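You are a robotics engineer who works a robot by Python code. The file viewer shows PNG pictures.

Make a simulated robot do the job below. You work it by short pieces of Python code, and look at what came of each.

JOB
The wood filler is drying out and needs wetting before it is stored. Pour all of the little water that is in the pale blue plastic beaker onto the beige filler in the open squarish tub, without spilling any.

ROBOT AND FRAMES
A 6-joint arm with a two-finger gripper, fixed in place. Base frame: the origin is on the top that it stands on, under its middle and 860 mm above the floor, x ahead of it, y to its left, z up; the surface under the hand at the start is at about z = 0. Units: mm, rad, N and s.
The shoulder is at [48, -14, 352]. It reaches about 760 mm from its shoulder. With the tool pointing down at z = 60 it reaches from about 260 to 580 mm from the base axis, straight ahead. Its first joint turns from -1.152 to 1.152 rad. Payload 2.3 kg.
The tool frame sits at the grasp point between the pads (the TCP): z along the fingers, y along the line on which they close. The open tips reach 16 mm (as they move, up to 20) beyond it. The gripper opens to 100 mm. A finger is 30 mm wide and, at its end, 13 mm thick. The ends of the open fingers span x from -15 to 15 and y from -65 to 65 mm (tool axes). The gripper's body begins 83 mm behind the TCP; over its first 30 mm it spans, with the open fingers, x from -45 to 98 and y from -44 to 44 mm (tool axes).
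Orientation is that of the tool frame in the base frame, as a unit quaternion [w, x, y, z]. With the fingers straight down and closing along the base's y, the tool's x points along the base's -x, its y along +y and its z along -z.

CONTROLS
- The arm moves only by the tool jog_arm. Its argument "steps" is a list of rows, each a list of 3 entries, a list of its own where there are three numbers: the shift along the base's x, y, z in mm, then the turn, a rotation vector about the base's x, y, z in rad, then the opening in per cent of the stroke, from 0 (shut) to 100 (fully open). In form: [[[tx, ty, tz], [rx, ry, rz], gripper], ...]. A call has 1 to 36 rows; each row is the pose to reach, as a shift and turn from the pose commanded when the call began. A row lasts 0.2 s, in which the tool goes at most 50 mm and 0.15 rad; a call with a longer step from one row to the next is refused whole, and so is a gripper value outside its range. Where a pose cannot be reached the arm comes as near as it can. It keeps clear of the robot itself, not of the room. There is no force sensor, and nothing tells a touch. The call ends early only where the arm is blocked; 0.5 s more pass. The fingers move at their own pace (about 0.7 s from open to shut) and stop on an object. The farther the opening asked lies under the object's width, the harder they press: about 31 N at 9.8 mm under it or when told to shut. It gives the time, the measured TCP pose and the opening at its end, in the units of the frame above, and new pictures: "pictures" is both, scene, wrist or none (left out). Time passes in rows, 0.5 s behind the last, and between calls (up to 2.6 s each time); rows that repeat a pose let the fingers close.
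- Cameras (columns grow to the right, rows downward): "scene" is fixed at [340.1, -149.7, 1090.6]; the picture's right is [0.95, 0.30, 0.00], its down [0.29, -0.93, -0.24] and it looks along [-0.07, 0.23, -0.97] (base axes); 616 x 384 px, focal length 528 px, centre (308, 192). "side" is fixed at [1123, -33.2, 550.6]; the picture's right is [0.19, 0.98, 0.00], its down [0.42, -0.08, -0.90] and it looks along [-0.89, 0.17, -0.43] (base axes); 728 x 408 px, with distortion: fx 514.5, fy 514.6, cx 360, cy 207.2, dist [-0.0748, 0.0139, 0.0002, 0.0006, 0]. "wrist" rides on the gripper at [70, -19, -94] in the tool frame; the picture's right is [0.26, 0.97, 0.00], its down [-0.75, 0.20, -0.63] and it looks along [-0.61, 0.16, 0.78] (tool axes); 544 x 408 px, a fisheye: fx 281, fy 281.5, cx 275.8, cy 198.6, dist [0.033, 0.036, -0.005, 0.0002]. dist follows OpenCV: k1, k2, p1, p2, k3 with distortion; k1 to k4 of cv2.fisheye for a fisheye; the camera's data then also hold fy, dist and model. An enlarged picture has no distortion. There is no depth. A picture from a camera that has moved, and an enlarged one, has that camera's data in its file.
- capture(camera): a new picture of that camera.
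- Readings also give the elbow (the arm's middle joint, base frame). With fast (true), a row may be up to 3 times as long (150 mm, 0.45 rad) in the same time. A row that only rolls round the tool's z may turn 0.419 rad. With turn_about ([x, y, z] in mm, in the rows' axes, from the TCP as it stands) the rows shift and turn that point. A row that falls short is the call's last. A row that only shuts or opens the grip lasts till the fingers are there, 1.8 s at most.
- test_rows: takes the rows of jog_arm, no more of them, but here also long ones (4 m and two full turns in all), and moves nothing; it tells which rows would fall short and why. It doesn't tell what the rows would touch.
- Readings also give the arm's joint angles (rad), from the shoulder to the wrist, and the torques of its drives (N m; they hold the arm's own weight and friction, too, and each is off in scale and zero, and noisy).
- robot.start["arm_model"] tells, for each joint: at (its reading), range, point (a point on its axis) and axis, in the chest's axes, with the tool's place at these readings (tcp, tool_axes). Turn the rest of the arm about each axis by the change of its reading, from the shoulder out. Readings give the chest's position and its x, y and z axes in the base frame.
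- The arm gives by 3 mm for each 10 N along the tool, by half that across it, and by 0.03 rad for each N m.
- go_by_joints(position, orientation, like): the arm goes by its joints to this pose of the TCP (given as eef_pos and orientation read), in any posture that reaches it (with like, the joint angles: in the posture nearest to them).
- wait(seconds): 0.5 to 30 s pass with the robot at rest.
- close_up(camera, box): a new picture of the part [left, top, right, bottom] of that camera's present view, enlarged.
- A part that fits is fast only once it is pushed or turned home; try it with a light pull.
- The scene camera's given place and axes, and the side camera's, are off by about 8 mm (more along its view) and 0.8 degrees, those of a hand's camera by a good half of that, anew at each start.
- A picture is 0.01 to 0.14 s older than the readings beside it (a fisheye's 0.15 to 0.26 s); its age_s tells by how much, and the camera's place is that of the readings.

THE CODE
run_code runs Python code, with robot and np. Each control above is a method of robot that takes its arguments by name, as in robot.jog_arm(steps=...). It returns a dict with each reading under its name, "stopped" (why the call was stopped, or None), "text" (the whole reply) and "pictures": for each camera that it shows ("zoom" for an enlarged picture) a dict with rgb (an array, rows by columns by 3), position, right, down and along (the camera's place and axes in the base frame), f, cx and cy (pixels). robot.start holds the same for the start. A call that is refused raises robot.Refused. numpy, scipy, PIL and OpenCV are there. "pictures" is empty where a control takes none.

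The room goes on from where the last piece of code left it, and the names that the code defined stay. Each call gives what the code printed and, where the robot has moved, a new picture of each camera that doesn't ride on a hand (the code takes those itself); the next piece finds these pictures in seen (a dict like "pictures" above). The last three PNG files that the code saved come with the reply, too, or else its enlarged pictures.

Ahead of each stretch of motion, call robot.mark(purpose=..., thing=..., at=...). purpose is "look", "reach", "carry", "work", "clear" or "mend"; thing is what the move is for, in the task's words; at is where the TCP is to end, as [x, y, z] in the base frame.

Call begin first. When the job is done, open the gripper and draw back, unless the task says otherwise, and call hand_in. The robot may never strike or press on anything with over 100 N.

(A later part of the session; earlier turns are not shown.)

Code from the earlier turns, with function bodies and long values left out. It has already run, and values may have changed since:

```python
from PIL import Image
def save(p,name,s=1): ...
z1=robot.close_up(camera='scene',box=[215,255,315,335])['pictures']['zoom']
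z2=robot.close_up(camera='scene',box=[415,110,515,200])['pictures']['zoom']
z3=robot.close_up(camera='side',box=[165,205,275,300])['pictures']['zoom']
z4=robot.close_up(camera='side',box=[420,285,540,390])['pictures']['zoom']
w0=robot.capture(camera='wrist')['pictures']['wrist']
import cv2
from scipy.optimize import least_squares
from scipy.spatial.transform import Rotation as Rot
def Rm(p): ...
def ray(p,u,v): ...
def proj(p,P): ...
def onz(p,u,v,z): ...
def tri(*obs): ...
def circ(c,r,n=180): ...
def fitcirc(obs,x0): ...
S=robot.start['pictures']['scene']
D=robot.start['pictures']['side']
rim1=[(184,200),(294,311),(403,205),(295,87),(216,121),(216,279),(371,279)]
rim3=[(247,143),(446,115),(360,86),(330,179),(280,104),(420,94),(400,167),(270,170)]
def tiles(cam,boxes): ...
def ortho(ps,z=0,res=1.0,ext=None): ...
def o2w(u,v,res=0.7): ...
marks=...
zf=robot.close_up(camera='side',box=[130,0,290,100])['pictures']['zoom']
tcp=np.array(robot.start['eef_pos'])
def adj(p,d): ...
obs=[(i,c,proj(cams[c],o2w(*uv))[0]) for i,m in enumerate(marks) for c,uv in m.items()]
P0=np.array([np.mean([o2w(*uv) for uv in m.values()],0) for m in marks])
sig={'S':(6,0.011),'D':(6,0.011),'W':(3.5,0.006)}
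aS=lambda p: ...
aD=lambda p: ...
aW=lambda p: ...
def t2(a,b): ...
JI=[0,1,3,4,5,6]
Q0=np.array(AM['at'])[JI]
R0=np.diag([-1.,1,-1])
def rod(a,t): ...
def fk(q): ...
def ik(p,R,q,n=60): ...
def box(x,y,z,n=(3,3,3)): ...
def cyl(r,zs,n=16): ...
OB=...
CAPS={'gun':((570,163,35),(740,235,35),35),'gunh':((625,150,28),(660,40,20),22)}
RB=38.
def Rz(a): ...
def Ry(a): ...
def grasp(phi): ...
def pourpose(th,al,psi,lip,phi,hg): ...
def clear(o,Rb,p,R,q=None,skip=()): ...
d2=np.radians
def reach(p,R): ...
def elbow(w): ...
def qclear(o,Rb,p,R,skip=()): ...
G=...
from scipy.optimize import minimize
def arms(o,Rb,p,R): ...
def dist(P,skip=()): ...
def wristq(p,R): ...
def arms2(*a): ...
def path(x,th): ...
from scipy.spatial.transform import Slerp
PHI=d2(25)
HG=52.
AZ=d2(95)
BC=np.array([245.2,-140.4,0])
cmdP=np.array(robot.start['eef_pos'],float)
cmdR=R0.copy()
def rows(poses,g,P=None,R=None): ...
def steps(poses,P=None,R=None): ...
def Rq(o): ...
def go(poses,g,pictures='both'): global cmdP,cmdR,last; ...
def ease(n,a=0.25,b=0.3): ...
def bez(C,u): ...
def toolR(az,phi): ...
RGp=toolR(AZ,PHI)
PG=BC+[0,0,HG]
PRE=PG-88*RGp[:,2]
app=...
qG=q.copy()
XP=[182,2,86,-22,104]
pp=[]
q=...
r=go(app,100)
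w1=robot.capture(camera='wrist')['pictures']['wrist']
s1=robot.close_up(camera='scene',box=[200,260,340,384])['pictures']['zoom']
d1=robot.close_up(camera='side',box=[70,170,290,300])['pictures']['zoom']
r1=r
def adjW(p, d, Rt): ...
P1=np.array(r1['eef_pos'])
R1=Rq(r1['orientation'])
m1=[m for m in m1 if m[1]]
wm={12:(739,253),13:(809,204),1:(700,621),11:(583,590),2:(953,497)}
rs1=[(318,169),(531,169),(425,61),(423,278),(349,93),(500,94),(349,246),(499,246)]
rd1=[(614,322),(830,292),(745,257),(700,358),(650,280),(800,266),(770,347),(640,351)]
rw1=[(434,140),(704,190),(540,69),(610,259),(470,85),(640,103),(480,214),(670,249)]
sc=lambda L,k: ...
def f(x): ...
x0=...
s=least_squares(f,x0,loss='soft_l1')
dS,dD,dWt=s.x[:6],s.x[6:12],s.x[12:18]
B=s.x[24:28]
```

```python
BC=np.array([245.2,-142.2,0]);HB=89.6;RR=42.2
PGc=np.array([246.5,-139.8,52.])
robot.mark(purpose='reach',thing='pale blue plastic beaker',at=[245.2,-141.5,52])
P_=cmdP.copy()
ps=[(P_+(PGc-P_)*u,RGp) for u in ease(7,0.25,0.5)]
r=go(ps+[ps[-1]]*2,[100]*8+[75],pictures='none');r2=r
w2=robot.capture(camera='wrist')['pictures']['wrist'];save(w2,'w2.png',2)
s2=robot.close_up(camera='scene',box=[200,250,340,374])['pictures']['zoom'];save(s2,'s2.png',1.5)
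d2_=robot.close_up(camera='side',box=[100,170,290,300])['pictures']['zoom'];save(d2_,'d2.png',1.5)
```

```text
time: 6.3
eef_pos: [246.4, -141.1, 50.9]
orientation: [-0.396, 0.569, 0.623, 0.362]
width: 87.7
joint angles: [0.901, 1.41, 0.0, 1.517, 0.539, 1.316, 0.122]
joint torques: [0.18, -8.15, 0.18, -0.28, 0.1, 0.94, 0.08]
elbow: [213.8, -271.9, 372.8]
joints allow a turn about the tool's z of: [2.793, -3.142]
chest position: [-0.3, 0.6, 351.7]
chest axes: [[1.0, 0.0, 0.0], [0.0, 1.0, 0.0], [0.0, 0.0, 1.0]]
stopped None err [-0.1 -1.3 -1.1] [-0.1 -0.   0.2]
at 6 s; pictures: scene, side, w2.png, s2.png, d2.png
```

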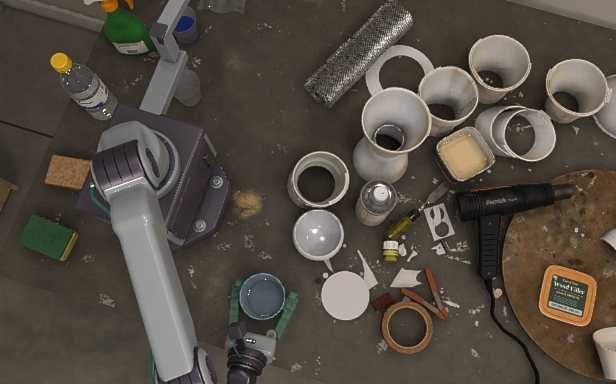

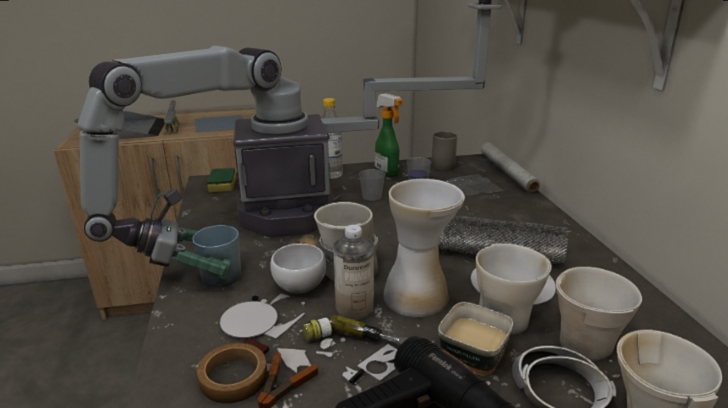

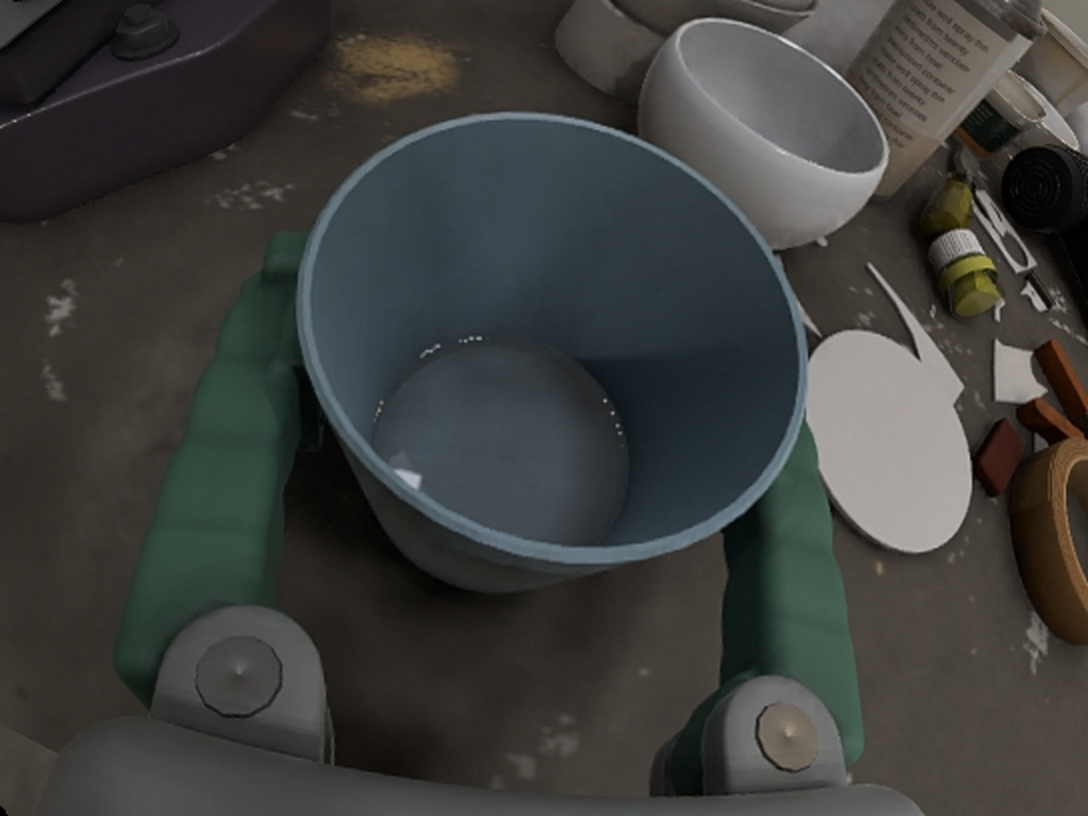

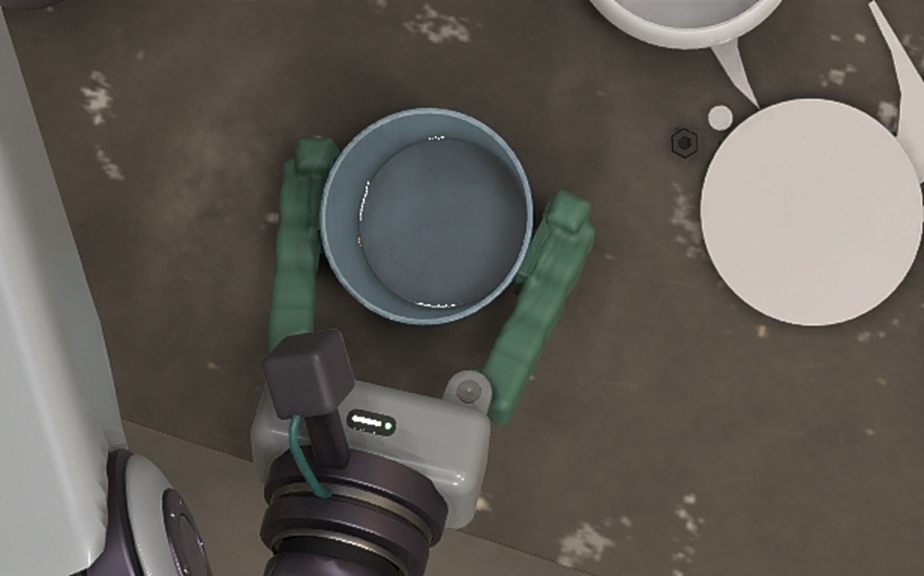

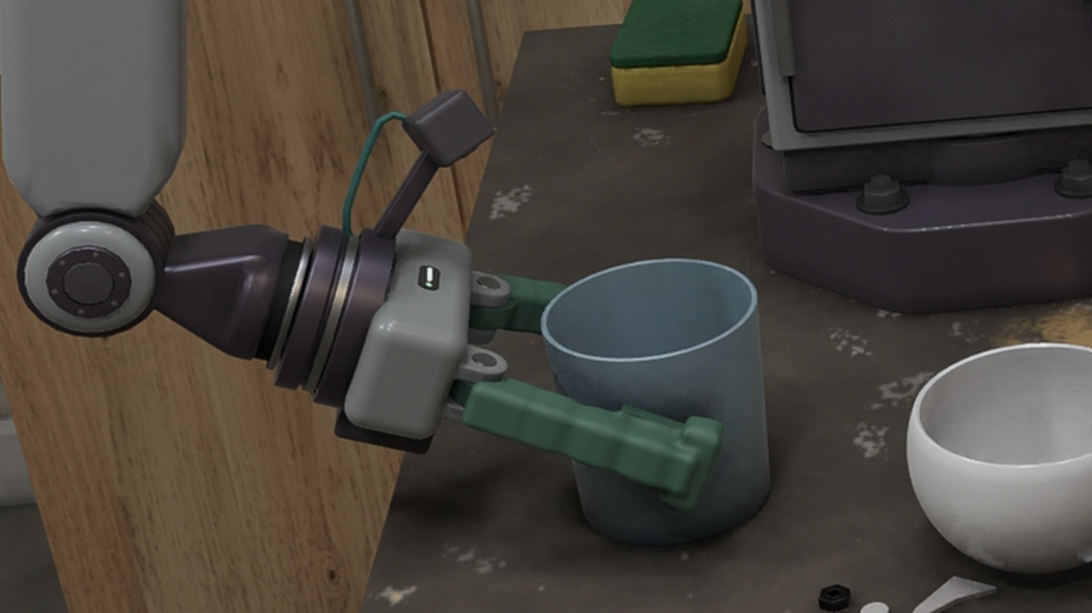

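```python
P2=np.array(r2['eef_pos']);R2=Rq(r2['orientation'])
cw=adjW(w2,dWt,R2)
rw2=[(297,300),(808,380),(525,112),(580,565),(370,157),(690,172),(400,498),(740,517)]
print(fitcirc([(cw,sc(rw2,2))],[245,-142,90,42]))
print(fitcirc([(cw,sc(rw2,2)),(aS(s2),sc([(320,216),(533,216),(427,108),(425,325)],1.5))],[245,-142,90,42]))
print('water',fitcirc([(cw,sc([(374,440),(430,351),(470,339),(612,412),(630,465),(612,530)],2)),(aS(s2),sc([(360,222),(436,138),(436,306),(367,184)],1.5))],[245,-142,10,36]))
def onset(dep,r0=36.3,r1=40.5,H=87):
    zz=np.linspace(0,H,400);rr=r0+(r1-r0)*zz/H;V=np.pi*r0**2*dep/1e3;out=[]
    for th in range(50,90,3):
        x=np.clip((r1-(H-zz)/np.tan(d2(th)))/rr,-1,1);out.append((th,round(float(np.trapezoid(rr**2*(np.arccos(x)-x*np.sqrt(1-x*x)),zz)/1e3))))
    return V,out
print(onset(8))
zw2=robot.close_up(camera='wrist',box=[130,40,420,300])['pictures']['zoom'];save(zw2,'zw2.png',1.5)
print(robot.capture(camera='wrist')['text'])
```

```text
(array([ 236.5, -198.8,  159.2,    0. ]), np.float64(4.2767638277695223e-07))
(array([ 245.1, -142.5,   90.2,   42.7]), np.float64(1.346351863941166))
water (array([ 245.3, -142.1,   13.4,   35.8]), np.float64(1.4169137402012026))
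(33.11716178966987, [(50, 175), (53, 153), (56, 133), (59, 113), (62, 95), (65, 78), (68, 63), (71, 48), (74, 36), (77, 24), (80, 14), (83, 7), (86, 1), (89, 0)])
taken
at 6 s; pictures: zw2.png
```

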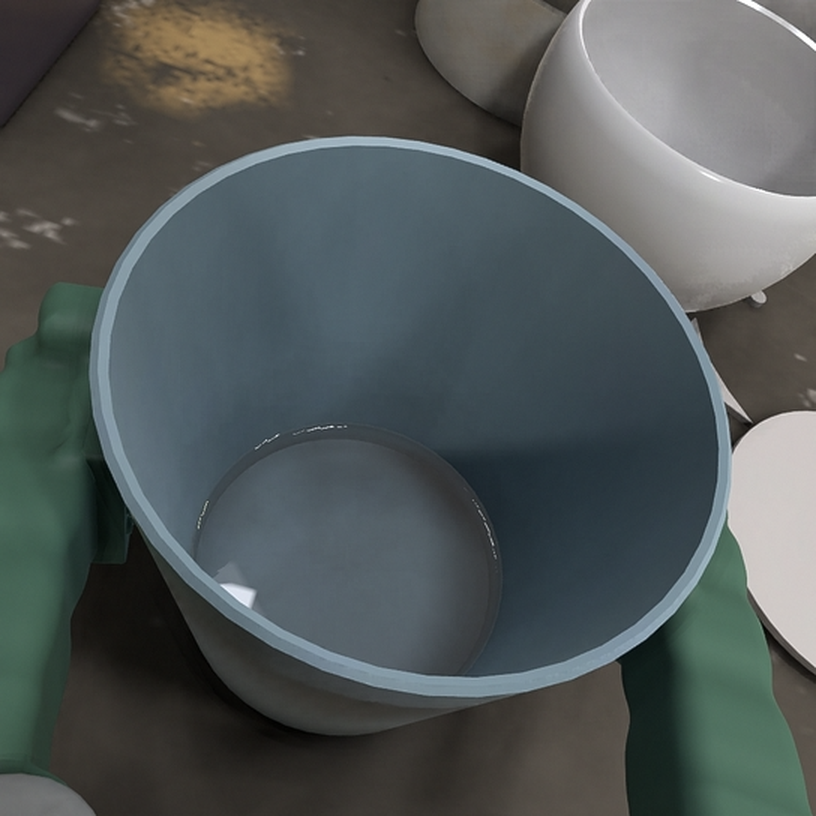

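```python
BC=np.array([245.2,-142.4,0]);HB=90.;RR=42.4
BK=np.vstack([cyl(RB+(RR-RB)*z/HB,(z,),32) for z in np.linspace(0,HB,10)])
Rb0=Rz(AZ);tRel=Rb0.T@(P2-BC);RRel=Rb0.T@R2   # tool in beaker frame
print(tRel)
G['fing']=np.vstack([box((-15,15),(sg*44,sg*63),(0,18),(3,2,3)) for sg in(1,-1)]+[box((-10,10),(sg*40,sg*y),(z,z),(2,2,1)) for sg in(1,-1) for y,z in((61,-15),(58,-30),(55,-45),(52,-60),(50,-80))])
TUB=np.array([548.6,254,53.5]);OB['tub']=(548.6,254,58,54.5);OB['tall']=(387,218,64,206);OB['pot2']=(475.5,341,61,112);OB['can']=(397,92,30,157)
CAPS['gun']=((571,161,35),(741,233,35),35)
from scipy.interpolate import PchipInterpolator as PC
LZ=PC([20,30,40,55,68,74,80,92,110],[176,160,144,123,107,102,98,94,93])
def pour(th,x=None):
    x=XP if x is None else x
    u=(th-68)/40;al=d2(x[0]+x[1]*u);psi=d2(x[2]+x[3]*u);dv=np.array([np.cos(al),np.sin(al),0])
    lip=np.r_[(TUB-12*dv)[:2],LZ(th)]
    Rb=Rz(al)@Ry(d2(th))@Rz(-psi);o=lip-Rb@np.array([RR*np.cos(psi),RR*np.sin(psi),HB])
    return o,Rb,o+Rb@tRel,Rb@RRel
THS=np.array([30,45,58,68,78,92,108.])
def cost(x):
    v=np.concatenate([[v+(6 if k=='fing-tub' else 0) for k,v in arms2(*pour(th,x)).items()] for th in THS])
    return 4*np.log(np.sum(np.exp(-v/4)))+0.03*abs(x[1])
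x0=np.array([182,2,86,-22.]);rr=minimize(cost,x0,method='Nelder-Mead',options=dict(maxfev=250,initial_simplex=x0+np.vstack([np.zeros(4),8*np.eye(4)])));XP=rr.x;print(XP)
q=np.array([-0.2,1.4,1.1,2.0,1.0,0]);np.set_printoptions(precision=2)
for th in THS:
    a=pour(th);q,e=ik(a[2],a[3],q);c=arms2(*a)
    print(th,a[2],'az',round(np.degrees(np.arctan2(a[3][1,2],a[3][0,2]))),'el',round(np.degrees(np.arcsin(a[3][2,2]))),q,round(e,3),[(k,round(c[k])) for k in sorted(c,key=c.get)[:5]])
def bkOf(p,R):
    Rb=R@RRel.T;return p-Rb@tRel,Rb
TH0=30
o,Rb,PH,RH=pour(TH0)
u_=(TH0-68)/40;alH=d2(XP[0]+XP[1]*u_);psH=d2(XP[2]+XP[3]*u_)
def sm(u): u=np.clip(u,0,1);return u*u*(3-2*u)
PGcmd=cmdP.copy();RGcmd=cmdR.copy()
Cc=[PGcmd,PGcmd+[0,0,150],np.array([340,-150,185.]),np.array([590,-70,180.]),PH+[-5,-130,25],PH]
uu=np.linspace(0,1,400);cv=np.array([bez(Cc,u) for u in uu]);sl=np.r_[0,np.cumsum(np.linalg.norm(np.diff(cv,axis=0),axis=1))];print('len',sl[-1])
def carry(s):
    p=np.array([np.interp(s*sl[-1],sl,cv[:,k]) for k in range(3)])
    az=AZ+(alH-psH-AZ)*sm((s-0.1)/0.8);th=d2(TH0)*np.clip((s-0.72)/0.28,0,1)**1.6
    R=Rz(az+psH)@Ry(th)@Rz(-psH)@RRel
    return p,R
cps=[carry(s) for s in ease(26,0.3,0.35)]
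q=qG.copy()
for p,R in cps:
    q,e=ik(p,R,q);c=arms2(*bkOf(p,R),p,R);print(p,q,round(e,3),[(k,round(c[k])) for k in sorted(c,key=c.get)[:3]])
print(steps(cps).max(0))
print(robot.test_rows(steps=rows(cps+[pour(t)[2:] for t in (40,50,60,70,80,90,100,110)],75))['text'])
```

```text
[ 1.2 -1.3 50.9]
[181.2   4.4  88.2 -15.2]
30.0 [618.16 251.35 148.11] az 64 el -16 [-0.13  1.43  0.96  1.82  0.98  0.22] 0.0 [('bk-tub', 30), ('bk-gun', 32), ('fing-tub', 46), ('fing-pot2', 47), ('bk-rings', 47)]
45.0 [619.26 253.46 140.03] az 66 el -13 [-0.12  1.52  0.83  1.79  1.03 -0.01] 0.0 [('bk-gun', 25), ('fing-tub', 27), ('bk-tub', 27), ('cam-tall', 33), ('reach', 37)]
58.0 [616.94 255.33 135.41] az 68 el -12 [-0.11  1.57  0.76  1.78  1.07 -0.23] 0.0 [('fing-tub', 17), ('bk-gun', 24), ('reach', 28), ('cam-tall', 30), ('body-gun', 30)]
68.0 [613.17 256.63 132.84] az 68 el -11 [-0.11  1.58  0.76  1.78  1.09 -0.43] 0.0 [('fing-tub', 12), ('bk-gun', 26), ('body-gun', 27), ('reach', 28), ('fing-gun', 29)]
78.0 [607.81 257.73 133.62] az 69 el -10 [-0.12  1.57  0.8   1.81  1.1  -0.66] 0.0 [('fing-tub', 13), ('fing-gun', 27), ('body-gun', 29), ('cam-tall', 33), ('bk-gun', 33)]
92.0 [597.95 258.75 138.8 ] az 68 el -9 [-0.12  1.51  0.93  1.87  1.13 -1.02] 0.0 [('fing-tub', 18), ('cam-tall', 30), ('fing-gun', 31), ('bk-pot2', 34), ('body-gun', 37)]
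108.0 [584.09 259.01 146.28] az 66 el -7 [-0.13  1.45  1.11  1.97  1.18 -1.45] 0.0 [('bk-pot2', 26), ('fing-tub', 26), ('cam-tall', 31), ('fore-can', 32), ('wrist-can', 36)]
len 671.8739031916122
[ 246.51 -139.8    54.49] [0.9  1.4  1.53 0.54 1.32 0.12] 0.0 [('bk-table', 4), ('fing-table', 33), ('body-table', 46)]
[ 246.68 -139.82   61.88] [0.9  1.38 1.55 0.54 1.32 0.12] 0.0 [('bk-table', 11), ('fing-table', 41), ('body-table', 53)]
[ 247.46 -139.87   74.15] [0.9  1.34 1.58 0.54 1.33 0.13] 0.0 [('bk-table', 23), ('fing-table', 53), ('body-table', 66)]
[ 249.94 -139.95   91.18] [0.89 1.28 1.61 0.54 1.34 0.14] 0.0 [('bk-table', 40), ('bk-bowl', 69), ('fing-table', 70)]
[ 256.39 -139.85  112.29] [0.88 1.22 1.64 0.55 1.37 0.16] 0.0 [('bk-table', 61), ('bk-bowl', 67), ('pitch', 76)]
[ 270.77 -138.67  134.99] [0.86 1.16 1.64 0.57 1.42 0.2 ] 0.0 [('bk-bowl', 64), ('pitch', 70), ('bk-table', 84)]
[ 295.77 -134.63  154.17] [0.81 1.13 1.6  0.61 1.47 0.26] 0.0 [('bk-bowl', 63), ('pitch', 64), ('fing-bowl', 102)]
[ 329.1  -126.26  166.9 ] [0.75 1.12 1.52 0.67 1.51 0.33] 0.0 [('pitch', 59), ('bk-bowl', 66), ('fing-bowl', 109)]
[ 364.65 -114.    173.87] [0.69 1.13 1.44 0.74 1.54 0.41] 0.0 [('pitch', 56), ('bk-bowl', 70), ('fing-bowl', 104)]
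[399.51 -98.59 177.33] [0.63 1.15 1.36 0.82 1.55 0.49] 0.0 [('pitch', 55), ('bk-bowl', 76), ('fing-bowl', 100)]
[433.06 -80.24 178.74] [0.57 1.18 1.28 0.89 1.54 0.57] 0.0 [('pitch', 56), ('bk-bowl', 86), ('fing-bowl', 100)]
[464.91 -59.03 178.84] [0.51 1.21 1.2  0.96 1.51 0.65] 0.0 [('pitch', 58), ('bk-can', 97), ('reach', 97)]
[494.68 -34.99 178.04] [0.45 1.24 1.14 1.03 1.48 0.72] 0.0 [('pitch', 63), ('fing-can', 80), ('reach', 84)]
[521.96  -8.2  176.57] [0.38 1.26 1.07 1.09 1.43 0.78] 0.0 [('pitch', 68), ('fing-can', 70), ('reach', 73)]
[546.32  21.25 174.57] [0.32 1.29 1.02 1.15 1.38 0.84] 0.0 [('reach', 64), ('fing-can', 71), ('pitch', 74)]
[567.35  53.11 172.1 ] [0.25 1.32 0.97 1.2  1.32 0.9 ] 0.0 [('reach', 56), ('bk-gun', 77), ('pitch', 81)]
[584.71  87.06 169.16] [0.19 1.34 0.93 1.26 1.26 0.92] 0.0 [('reach', 50), ('bk-gun', 56), ('bk-gunh', 74)]
[597.46 120.27 165.97] [0.12 1.35 0.93 1.34 1.18 0.87] 0.0 [('bk-gun', 44), ('reach', 50), ('bk-gunh', 67)]
[605.93 150.45 162.74] [0.07 1.36 0.94 1.42 1.12 0.77] 0.0 [('bk-gun', 37), ('reach', 52), ('bk-tub', 61)]
[611.27 177.05 159.57] [0.02 1.37 0.96 1.51 1.07 0.65] 0.0 [('bk-gun', 31), ('bk-tub', 51), ('reach', 55)]
[614.46 199.74 156.55] [-0.03  1.38  0.97  1.6   1.03  0.54] 0.0 [('bk-gun', 28), ('bk-tub', 44), ('bk-gunh', 55)]
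[616.28 218.35 153.8 ] [-0.06  1.4   0.97  1.68  1.01  0.43] 0.0 [('bk-gun', 27), ('bk-tub', 38), ('reach', 56)]
[617.28 232.82 151.45] [-0.09  1.41  0.97  1.74  0.99  0.34] 0.0 [('bk-gun', 28), ('bk-tub', 34), ('fing-tub', 52)]
[617.81 243.14 149.64] [-0.11  1.42  0.97  1.79  0.98  0.27] 0.0 [('bk-gun', 30), ('bk-tub', 32), ('fing-tub', 49)]
[618.08 249.32 148.5 ] [-0.12  1.43  0.96  1.81  0.98  0.23] 0.0 [('bk-tub', 30), ('bk-gun', 31), ('fing-tub', 46)]
[618.16 251.35 148.11] [-0.13  1.43  0.96  1.82  0.98  0.22] 0.0 [('bk-tub', 30), ('bk-gun', 32), ('fing-tub', 46)]
[38.27  0.08]
every row is in reach
at 6 s; pictures: scene, side
```

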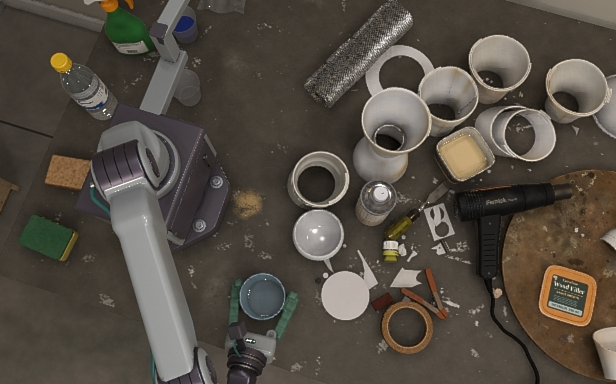

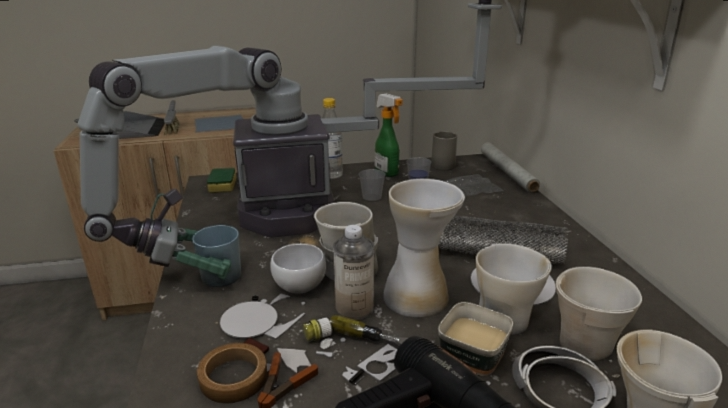

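```python
robot.mark(purpose='carry',thing='pale blue plastic beaker to the open tub of filler',at=[float(x) for x in PH])
r=go(cps,75,pictures='none');r3=r
w3=robot.capture(camera='wrist')['pictures']['wrist'];save(w3,'w3.png',2)
s3=robot.close_up(camera='scene',box=[350,70,570,260])['pictures']['zoom'];save(s3,'s3.png',1.8)
d3=robot.close_up(camera='side',box=[320,170,620,400])['pictures']['zoom'];save(d3,'d3.png',1.8)
```

```text
time: 11.8
eef_pos: [617.7, 250.8, 148.6]
orientation: [-0.174, 0.542, 0.585, 0.577]
width: 74.8
joint angles: [-0.126, 1.433, 0.0, 0.963, 1.819, 0.979, 0.22]
joint torques: [-0.2, -11.71, 0.13, -2.79, 0.63, 0.7, 0.09]
elbow: [343.2, 40.7, 366.3]
joints allow a turn about the tool's z of: [2.793, -3.142]
chest position: [-0.3, 0.6, 351.7]
chest axes: [[1.0, 0.0, 0.0], [0.0, 1.0, 0.0], [0.0, 0.0, 1.0]]
stopped None err [-0.46 -0.55  0.49] [-0.18  0.16  0.22]
at 12 s; pictures: scene, side, w3.png, s3.png, d3.png
```

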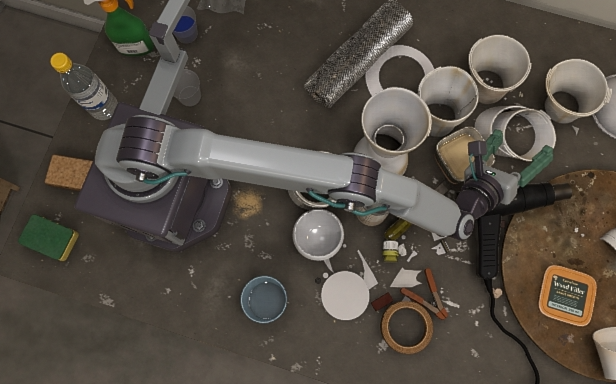

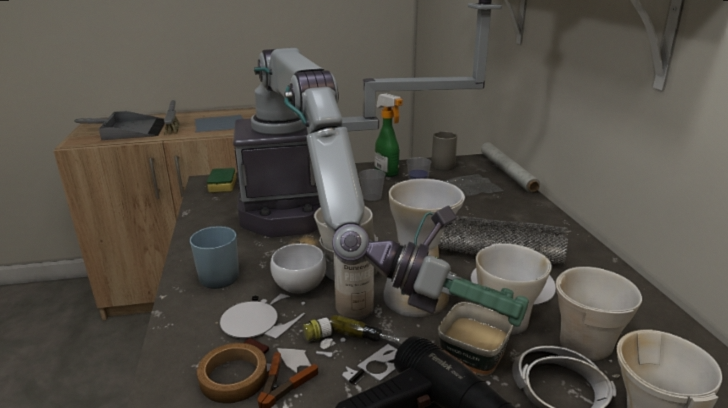

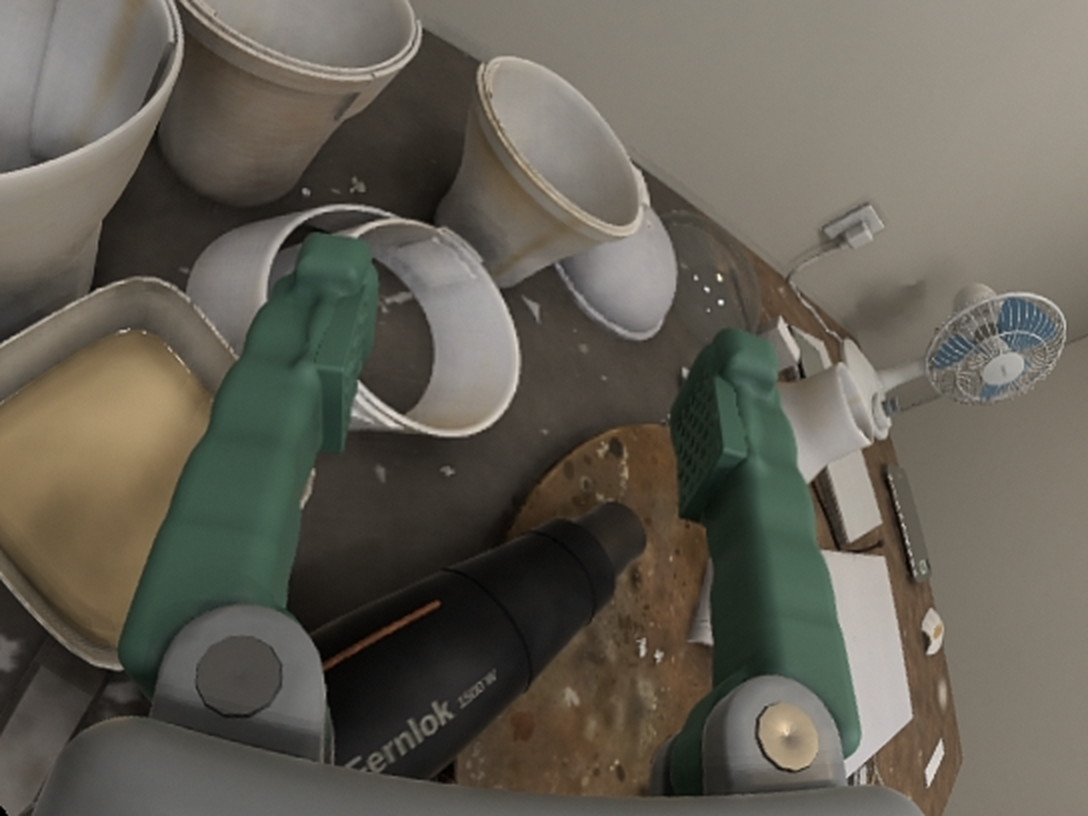

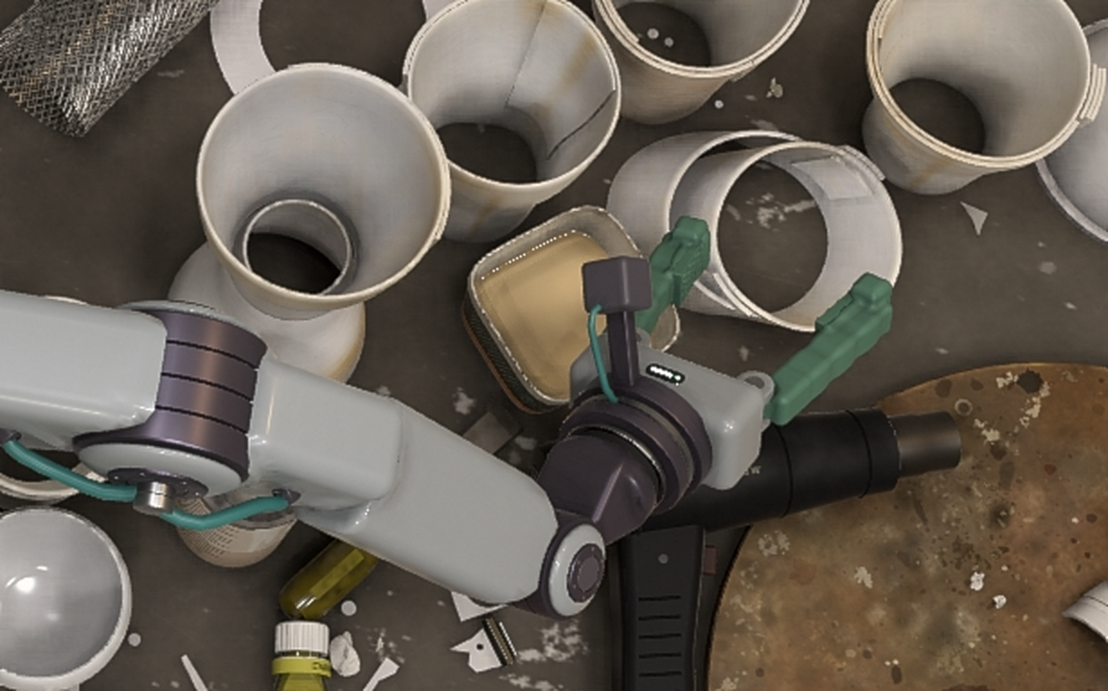

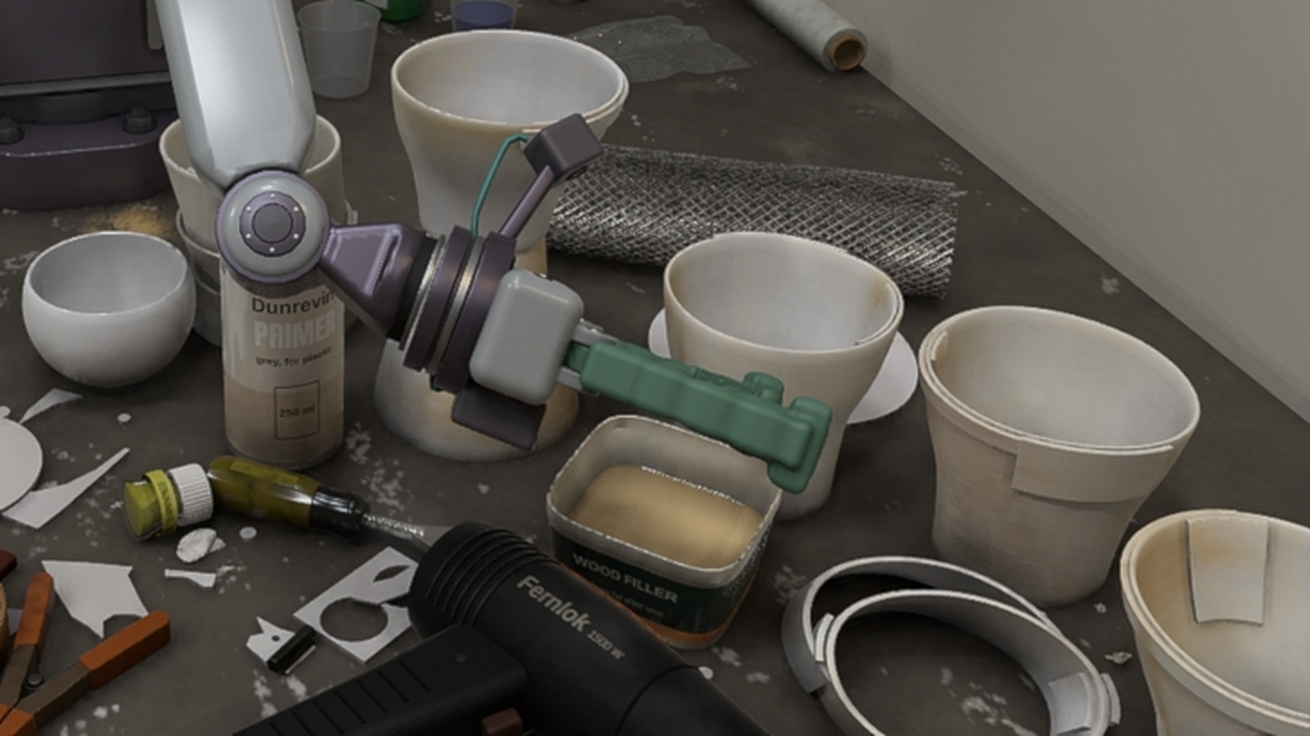

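```python
s4=robot.close_up(camera='scene',box=[215,255,315,335])['pictures']['zoom'];d4=robot.close_up(camera='side',box=[165,205,275,300])['pictures']['zoom']
Image.fromarray(np.vstack([np.hstack([z1['rgb'],s4['rgb']])]).astype(np.uint8)).save('c1.png')
Image.fromarray(np.hstack([z3['rgb'],d4['rgb']]).astype(np.uint8)).save('c2.png')
s5=robot.close_up(camera='scene',box=[190,220,400,370])['pictures']['zoom']
Image.fromarray(np.clip(s5['rgb']*1.5,0,255).astype(np.uint8)).resize((1232,768),Image.LANCZOS).save('c3.png')
```

```text
at 12 s; pictures: c1.png, c2.png, c3.png
```

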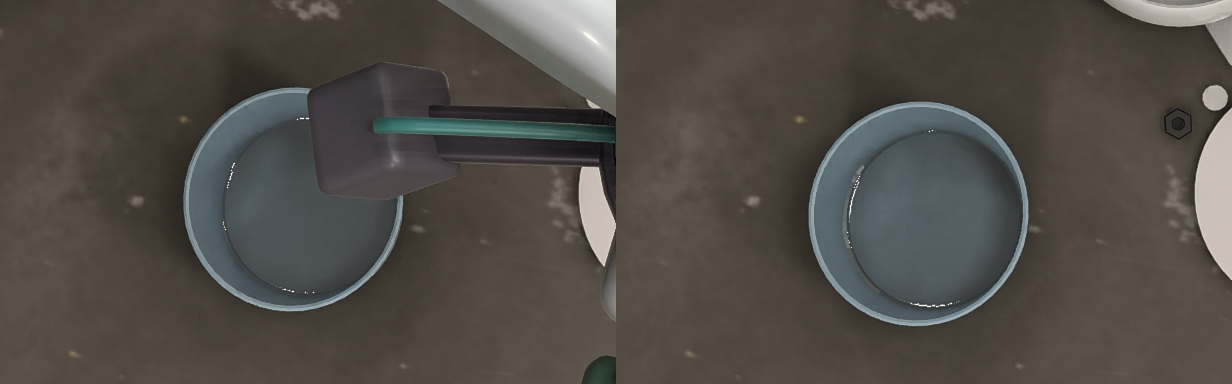

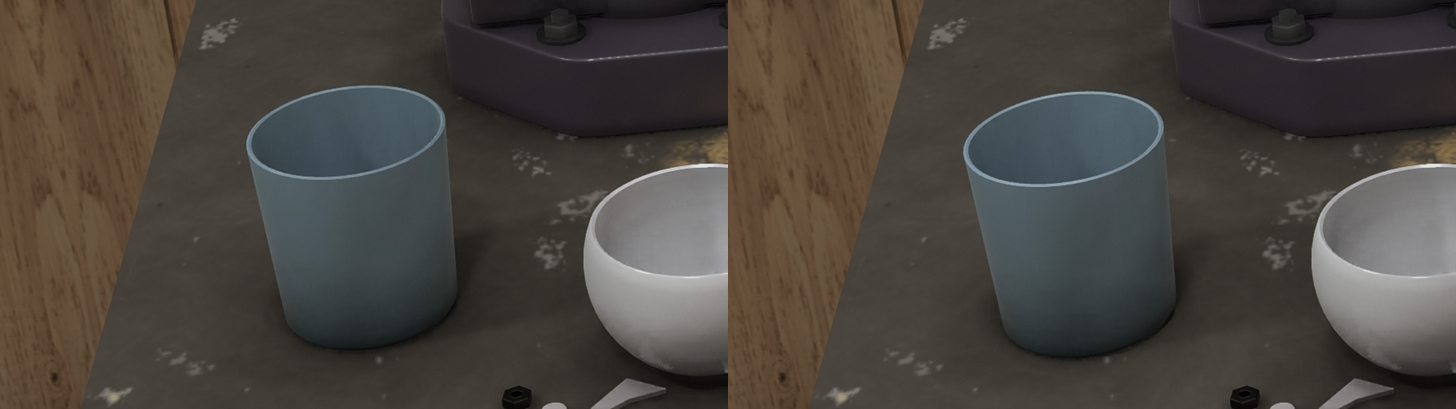

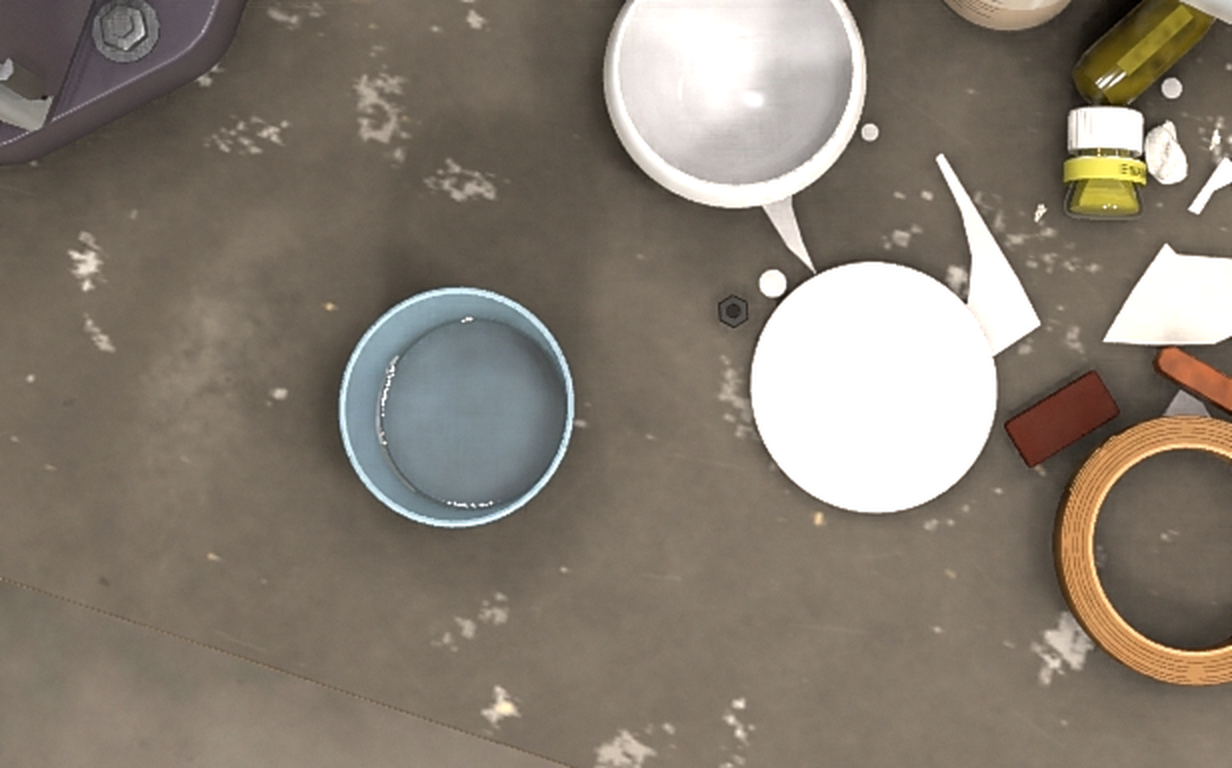

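```python
P3=np.array(r3['eef_pos']);R3=Rq(r3['orientation'])
rim4=[(193,213),(303,325),(412,214),(303,102),(225,135),(381,135),(225,292),(381,292)]
rimd4=[(236,151),(435,122),(352,92),(318,186),(268,110),(410,100),(390,174),(259,177)]
print(fitcirc([(aS(s4),rim4),(aD(d4),rimd4)],[250,-146,90,42]),fitcirc([(aS(z1),rim1),(aD(z3),rim3)],[250,-146,90,42]))
print(onz(aS(s4),302.5,213.5,90),onz(aS(z1),293.5,199.5,90))
# overlay the tub rim and the gun on the present wrist picture
cw=adjW(w3,dWt,R3);im=cv2.resize(np.asarray(w3['rgb'],np.uint8),None,fx=2,fy=2,interpolation=cv2.INTER_CUBIC)
tubc=np.array([[488.1,251.7,53.5],[548.1,312.6,53.5],[608,256.4,53],[550.9,192.7,54.5]])
for u,v in proj(cw,np.vstack([tubc,[[548.6,254,28]],circ((475.5,341,111),60,40)])): cv2.circle(im,(int(u*2+.5),int(v*2+.5)),4,(255,0,0),-1)
Image.fromarray(im).save('ov.png')
RGp_old=RGp
for phi,hg in((10,50),(15,50),(15,44),(20,48)):
    RRel=grasp(d2(phi));tRel=np.array([-4.,0,hg])
    x0=np.array([175,2,80,-15.]);rr=minimize(cost,x0,method='Nelder-Mead',options=dict(maxfev=200,initial_simplex=x0+np.vstack([np.zeros(4),8*np.eye(4)])))
    cs=[arms2(*pour(th,rr.x)) for th in THS];m={k:min((c[k],th) for c,th in zip(cs,THS)) for k in cs[0]}
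    print(phi,hg,rr.x,[(k,round(m[k][0]),int(m[k][1])) for k in sorted(m,key=m.get)[:8]])
```

```text
(array([ 250.4 , -146.36,   89.38,   42.42]), np.float64(2.6514797153936414)) (array([ 245.47, -142.05,   89.42,   42.56]), np.float64(2.003297718212039))
[ 250.47 -146.69   90.  ] [ 245.49 -142.71   90.  ]
10 50 [166.73   5.34  80.98 -13.15] [('fing-tub', 11, 68), ('bk-gun', 15, 58), ('fing-gun', 19, 78), ('reach', 23, 58), ('cam-tall', 25, 108), ('body-gun', 28, 58), ('bk-tub', 29, 45), ('bk-pot2', 34, 108)]
15 50 [171.17   6.01  80.79 -14.21] [('fing-tub', 11, 68), ('bk-gun', 17, 58), ('fing-gun', 21, 78), ('reach', 24, 58), ('cam-tall', 27, 108), ('bk-tub', 28, 45), ('bk-pot2', 31, 108), ('body-gun', 32, 58)]
15 44 [169.69   5.38  81.3  -14.1 ] [('fing-tub', 9, 68), ('bk-gun', 16, 58), ('fing-gun', 18, 78), ('reach', 23, 58), ('cam-tall', 28, 108), ('body-gun', 28, 58), ('bk-tub', 28, 45), ('bk-pot2', 32, 108)]
20 48 [175.31   5.19  82.65 -15.39] [('fing-tub', 10, 68), ('bk-gun', 20, 58), ('fing-gun', 22, 78), ('reach', 26, 58), ('bk-tub', 27, 45), ('cam-tall', 28, 108), ('bk-pot2', 29, 108), ('body-gun', 31, 58)]
at 12 s; pictures: ov.png
```

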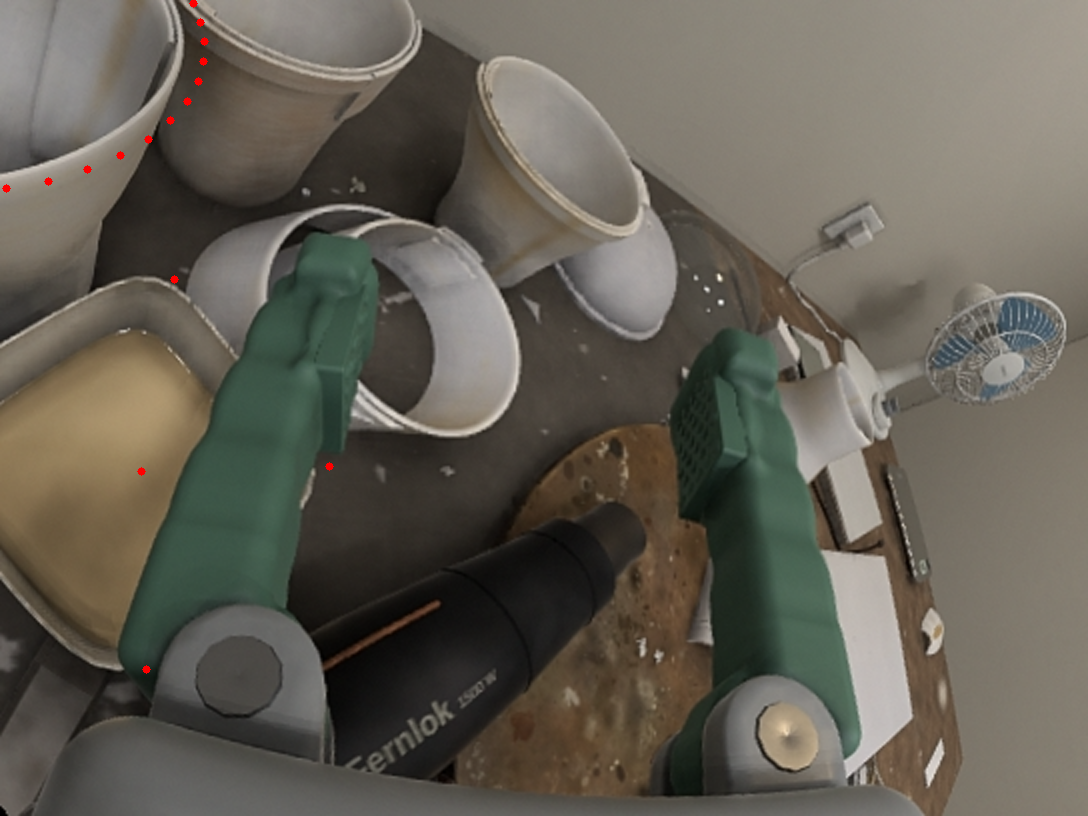

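```python
piv=s.x[21:24]
X=P3+R3@piv
print('pivot scene pred',proj(aS(s3),X)*1.8,'seen (760,383)')
Wc=P3-213*R3[:,2];print('wrist centre side pred',proj(aD(d3),Wc)*1.8, 'axis cap',[proj(aD(d3),Wc+sg*30*fk(np.array(r3['joint angles'])[JI])[3][4])*1.8 for sg in(1,-1)],'seen (272,224)')
print('cap scene',[proj(aS(s3),Wc+sg*30*fk(np.array(r3['joint angles'])[JI])[3][4])*1.8 for sg in(1,-1)],'seen (588,572)')
print('pivot wrist',proj(cw,X)*2,proj(cw,P3+R3@(piv*[1,-1,1]))*2)
for nm,a,b in(('speck',(357,185),(775,88)),('dot',(305,191),(719,104)),('shard',(533,308),(976,217))):
    print(nm,onz(cw,a[0]/2,a[1]/2,2),onz(aS(s3),b[0]/1.8,b[1]/1.8,2))
for uv in[(0,345),(100,292),(150,278),(185,293),(235,352),(0,575),(70,645),(110,667),(312,490)]: print(uv,onz(cw,uv[0]/2,uv[1]/2,53.5))
print([onz(aS(z2),*uv,53.5) for uv in[(188,153),(340,72),(433,218),(288,303),(255,103),(390,138),(365,270),(230,235)]])
PHI=d2(17);BC=np.array([250.2,-146.4,0]);RGp=toolR(AZ,PHI);PGc=np.array([250.7,-148.2,51.])
PRE=PGc-85*RGp[:,2]
Cb=[cmdP,cmdP+[-5,-130,35],np.array([590,-150,200.]),np.array([330,-330,190.]),PRE-75*RGp[:,2],PRE]
cv2_=np.vstack([[bez(Cb,u) for u in uu],[PRE+(PGc-PRE)*u for u in np.linspace(0,1,60)[1:]]]);sl2=np.r_[0,np.cumsum(np.linalg.norm(np.diff(cv2_,axis=0),axis=1))];print(sl2[-1])
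slp=Slerp([0,1],Rot.from_matrix([cmdR,RGp]))
back=[(np.array([np.interp(u*sl2[-1],sl2,cv2_[:,k]) for k in range(3)]),slp(sm(u/0.82)).as_matrix()) for u in ease(30,0.18,0.5)]
OB['beaker']=(BC[0],BC[1],43,91);q=np.array(r3['joint angles'])[JI]
for p,R in back:
    q,e=ik(p,R,q);c=arms2(None,None,p,R);print(p,q,round(e,3),[(k,round(c[k])) for k in sorted(c,key=c.get)[:3]])
del OB['beaker'];print(steps(back).max(0));print(robot.test_rows(steps=rows(back,100))['text'])
```

```text
pivot scene pred [[748.97 385.8 ]] seen (760,383)
wrist centre side pred [[271.77 231.12]] axis cap [array([[269.24, 216.93]]), array([[274.09, 244.16]])] seen (272,224)
cap scene [array([[591.22, 574.65]]), array([[479.81, 542.67]])] seen (588,572)
pivot wrist [[803.68 724.19]] [[255.86 667.33]]
speck [636.83 439.25   2.  ] [642.12 441.78   2.  ]
dot [606.33 420.42   2.  ] [612.05 421.61   2.  ]
shard [767.15 394.72   2.  ] [773.18 395.94   2.  ]
(0, 345) [500.59 277.26  53.5 ]
(100, 292) [525.47 301.3   53.5 ]
(150, 278) [540.03 310.68  53.5 ]
(185, 293) [552.58 308.32  53.5 ]
(235, 352) [572.54 290.83  53.5 ]
(0, 575) [511.97 215.09  53.5 ]
(70, 645) [530.92 198.57  53.5 ]
(110, 667) [541.36 193.15  53.5 ]
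(312, 490) [601.63 247.34  53.5 ]
[array([488.01, 251.16,  53.5 ]), array([548.17, 312.84,  53.5 ]), array([607.17, 254.03,  53.5 ]), array([551.07, 192.89,  53.5 ]), array([512.68, 285.3 ,  53.5 ]), array([578.72, 287.15,  53.5 ]), array([582.09, 219.4 ,  53.5 ]), array([516.99, 217.29,  53.5 ])]
831.1841769061704
[618.01 247.54 149.11] [-0.12  1.43  0.97  1.82  0.98  0.22] 0.0 [('fing-tub', 47), ('fing-pot2', 49), ('body-gun', 52)]
[617.49 236.18 151.92] [-0.1   1.41  0.99  1.81  1.    0.21] 0.0 [('fing-tub', 49), ('fing-pot2', 55), ('body-gun', 56)]
[616.31 217.17 156.08] [-0.06  1.39  1.02  1.78  1.03  0.21] 0.0 [('fing-tub', 54), ('body-gun', 64), ('fing-gun', 64)]
[613.89 190.47 161.07] [-0.01  1.37  1.05  1.73  1.07  0.22] 0.0 [('fing-gun', 57), ('fing-tub', 59), ('reach', 69)]
[609.29 156.16 166.41] [0.06 1.35 1.07 1.66 1.12 0.25] 0.0 [('fing-gun', 52), ('fing-tub', 67), ('reach', 73)]
[601.57 115.83 171.49] [0.14 1.34 1.07 1.57 1.18 0.3 ] 0.0 [('fing-gun', 59), ('reach', 73), ('fing-tub', 88)]
[591.19  75.36 175.5 ] [0.22 1.33 1.05 1.47 1.26 0.36] 0.0 [('reach', 69), ('fing-gun', 83), ('pitch', 89)]
[578.27  35.53 178.44] [0.3  1.34 1.   1.37 1.34 0.42] 0.0 [('reach', 61), ('pitch', 79), ('fing-can', 97)]
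[562.87  -3.46 180.35] [0.37 1.36 0.93 1.27 1.43 0.49] 0.0 [('reach', 51), ('pitch', 68), ('fing-can', 96)]
[545.04 -41.45 181.22] [0.45 1.39 0.85 1.19 1.54 0.56] 0.0 [('reach', 39), ('pitch', 56), ('fing-can', 107)]
[524.83 -78.23 180.99] [0.52 1.44 0.73 1.12 1.65 0.63] 0.0 [('reach', 26), ('pitch', 42), ('fing-tape', 123)]
[ 502.29 -113.61  179.56] [0.58 1.5  0.59 1.06 1.78 0.71] 0.0 [('reach', 13), ('pitch', 27), ('fing-tape', 126)]
[ 477.45 -147.32  176.79] [0.65 1.6  0.38 1.02 1.92 0.8 ] 0.0 [('reach', 0), ('pitch', 9), ('fing-tape', 131)]
[ 450.33 -179.06  172.47] [0.71 1.61 0.38 0.96 2.   0.78] 0.09 [('reach', -10), ('pitch', -6), ('fing-beaker', 112)]
[ 420.93 -208.34  166.29] [0.78 1.59 0.43 0.89 2.01 0.73] 0.232 [('reach', -19), ('pitch', -15), ('fing-beaker', 93)]
[ 390.32 -233.63  158.1 ] [0.84 1.6  0.43 0.81 2.   0.69] 0.32 [('reach', -25), ('pitch', -22), ('fing-beaker', 80)]
[ 359.9  -253.47  147.9 ] [0.89 1.62 0.43 0.74 2.   0.64] 0.388 [('pitch', -27), ('reach', -26), ('fing-beaker', 75)]
[ 330.26 -267.06  135.43] [0.94 1.64 0.43 0.67 2.01 0.58] 0.436 [('pitch', -30), ('reach', -23), ('fing-beaker', 75)]
[ 302.52 -272.82  120.46] [0.99 1.7  0.38 0.62 2.01 0.55] 0.372 [('pitch', -31), ('reach', -15), ('fing-beaker', 74)]
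[ 279.2  -268.41  103.56] [1.01 1.81 0.23 0.59 2.01 0.55] 0.352 [('pitch', -22), ('reach', 0), ('fing-beaker', 66)]
[ 264.28 -253.53   87.84] [1.02 1.66 0.67 0.49 2.   0.37] 0.0 [('pitch', 0), ('reach', 20), ('fing-beaker', 52)]
[ 258.24 -233.31   77.24] [1.01 1.61 0.86 0.48 1.87 0.3 ] 0.0 [('pitch', 15), ('fing-beaker', 36), ('reach', 41)]
[ 256.4  -213.38   71.  ] [0.99 1.57 1.   0.48 1.78 0.26] 0.0 [('fing-beaker', 20), ('pitch', 27), ('body-table', 49)]
[ 254.89 -196.07   65.69] [0.97 1.55 1.1  0.49 1.7  0.23] 0.0 [('fing-beaker', 9), ('pitch', 36), ('body-table', 44)]
[ 253.61 -181.43   61.2 ] [0.96 1.54 1.18 0.5  1.64 0.21] 0.0 [('fing-beaker', 3), ('body-table', 40), ('fing-table', 42)]
[ 252.56 -169.45   57.52] [0.94 1.53 1.23 0.51 1.6  0.19] 0.0 [('fing-beaker', 1), ('body-table', 36), ('fing-table', 38)]
[ 251.74 -160.14   54.66] [0.93 1.53 1.27 0.52 1.56 0.17] 0.0 [('fing-beaker', 1), ('body-table', 33), ('fing-table', 35)]
[ 251.16 -153.49   52.62] [0.92 1.53 1.3  0.53 1.54 0.16] 0.0 [('fing-beaker', 1), ('body-table', 31), ('fing-table', 33)]
[ 250.81 -149.51   51.4 ] [0.92 1.53 1.32 0.54 1.53 0.16] 0.0 [('fing-beaker', -1), ('body-table', 30), ('fing-table', 32)]
[ 250.7 -148.2   51. ] [0.92 1.53 1.32 0.54 1.52 0.15] 0.0 [('fing-beaker', -1), ('body-table', 29), ('fing-table', 31)]
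[41.97  0.06]
would fall short: row 14, 15, 16, 17, 18, 19, 20 (row 14: joint 5 at its end (1 is at the shoulder); short by 17.0 mm and 0.017 rad; another posture of the arm reaches the last pose)
at 12 s; pictures: scene, side
```

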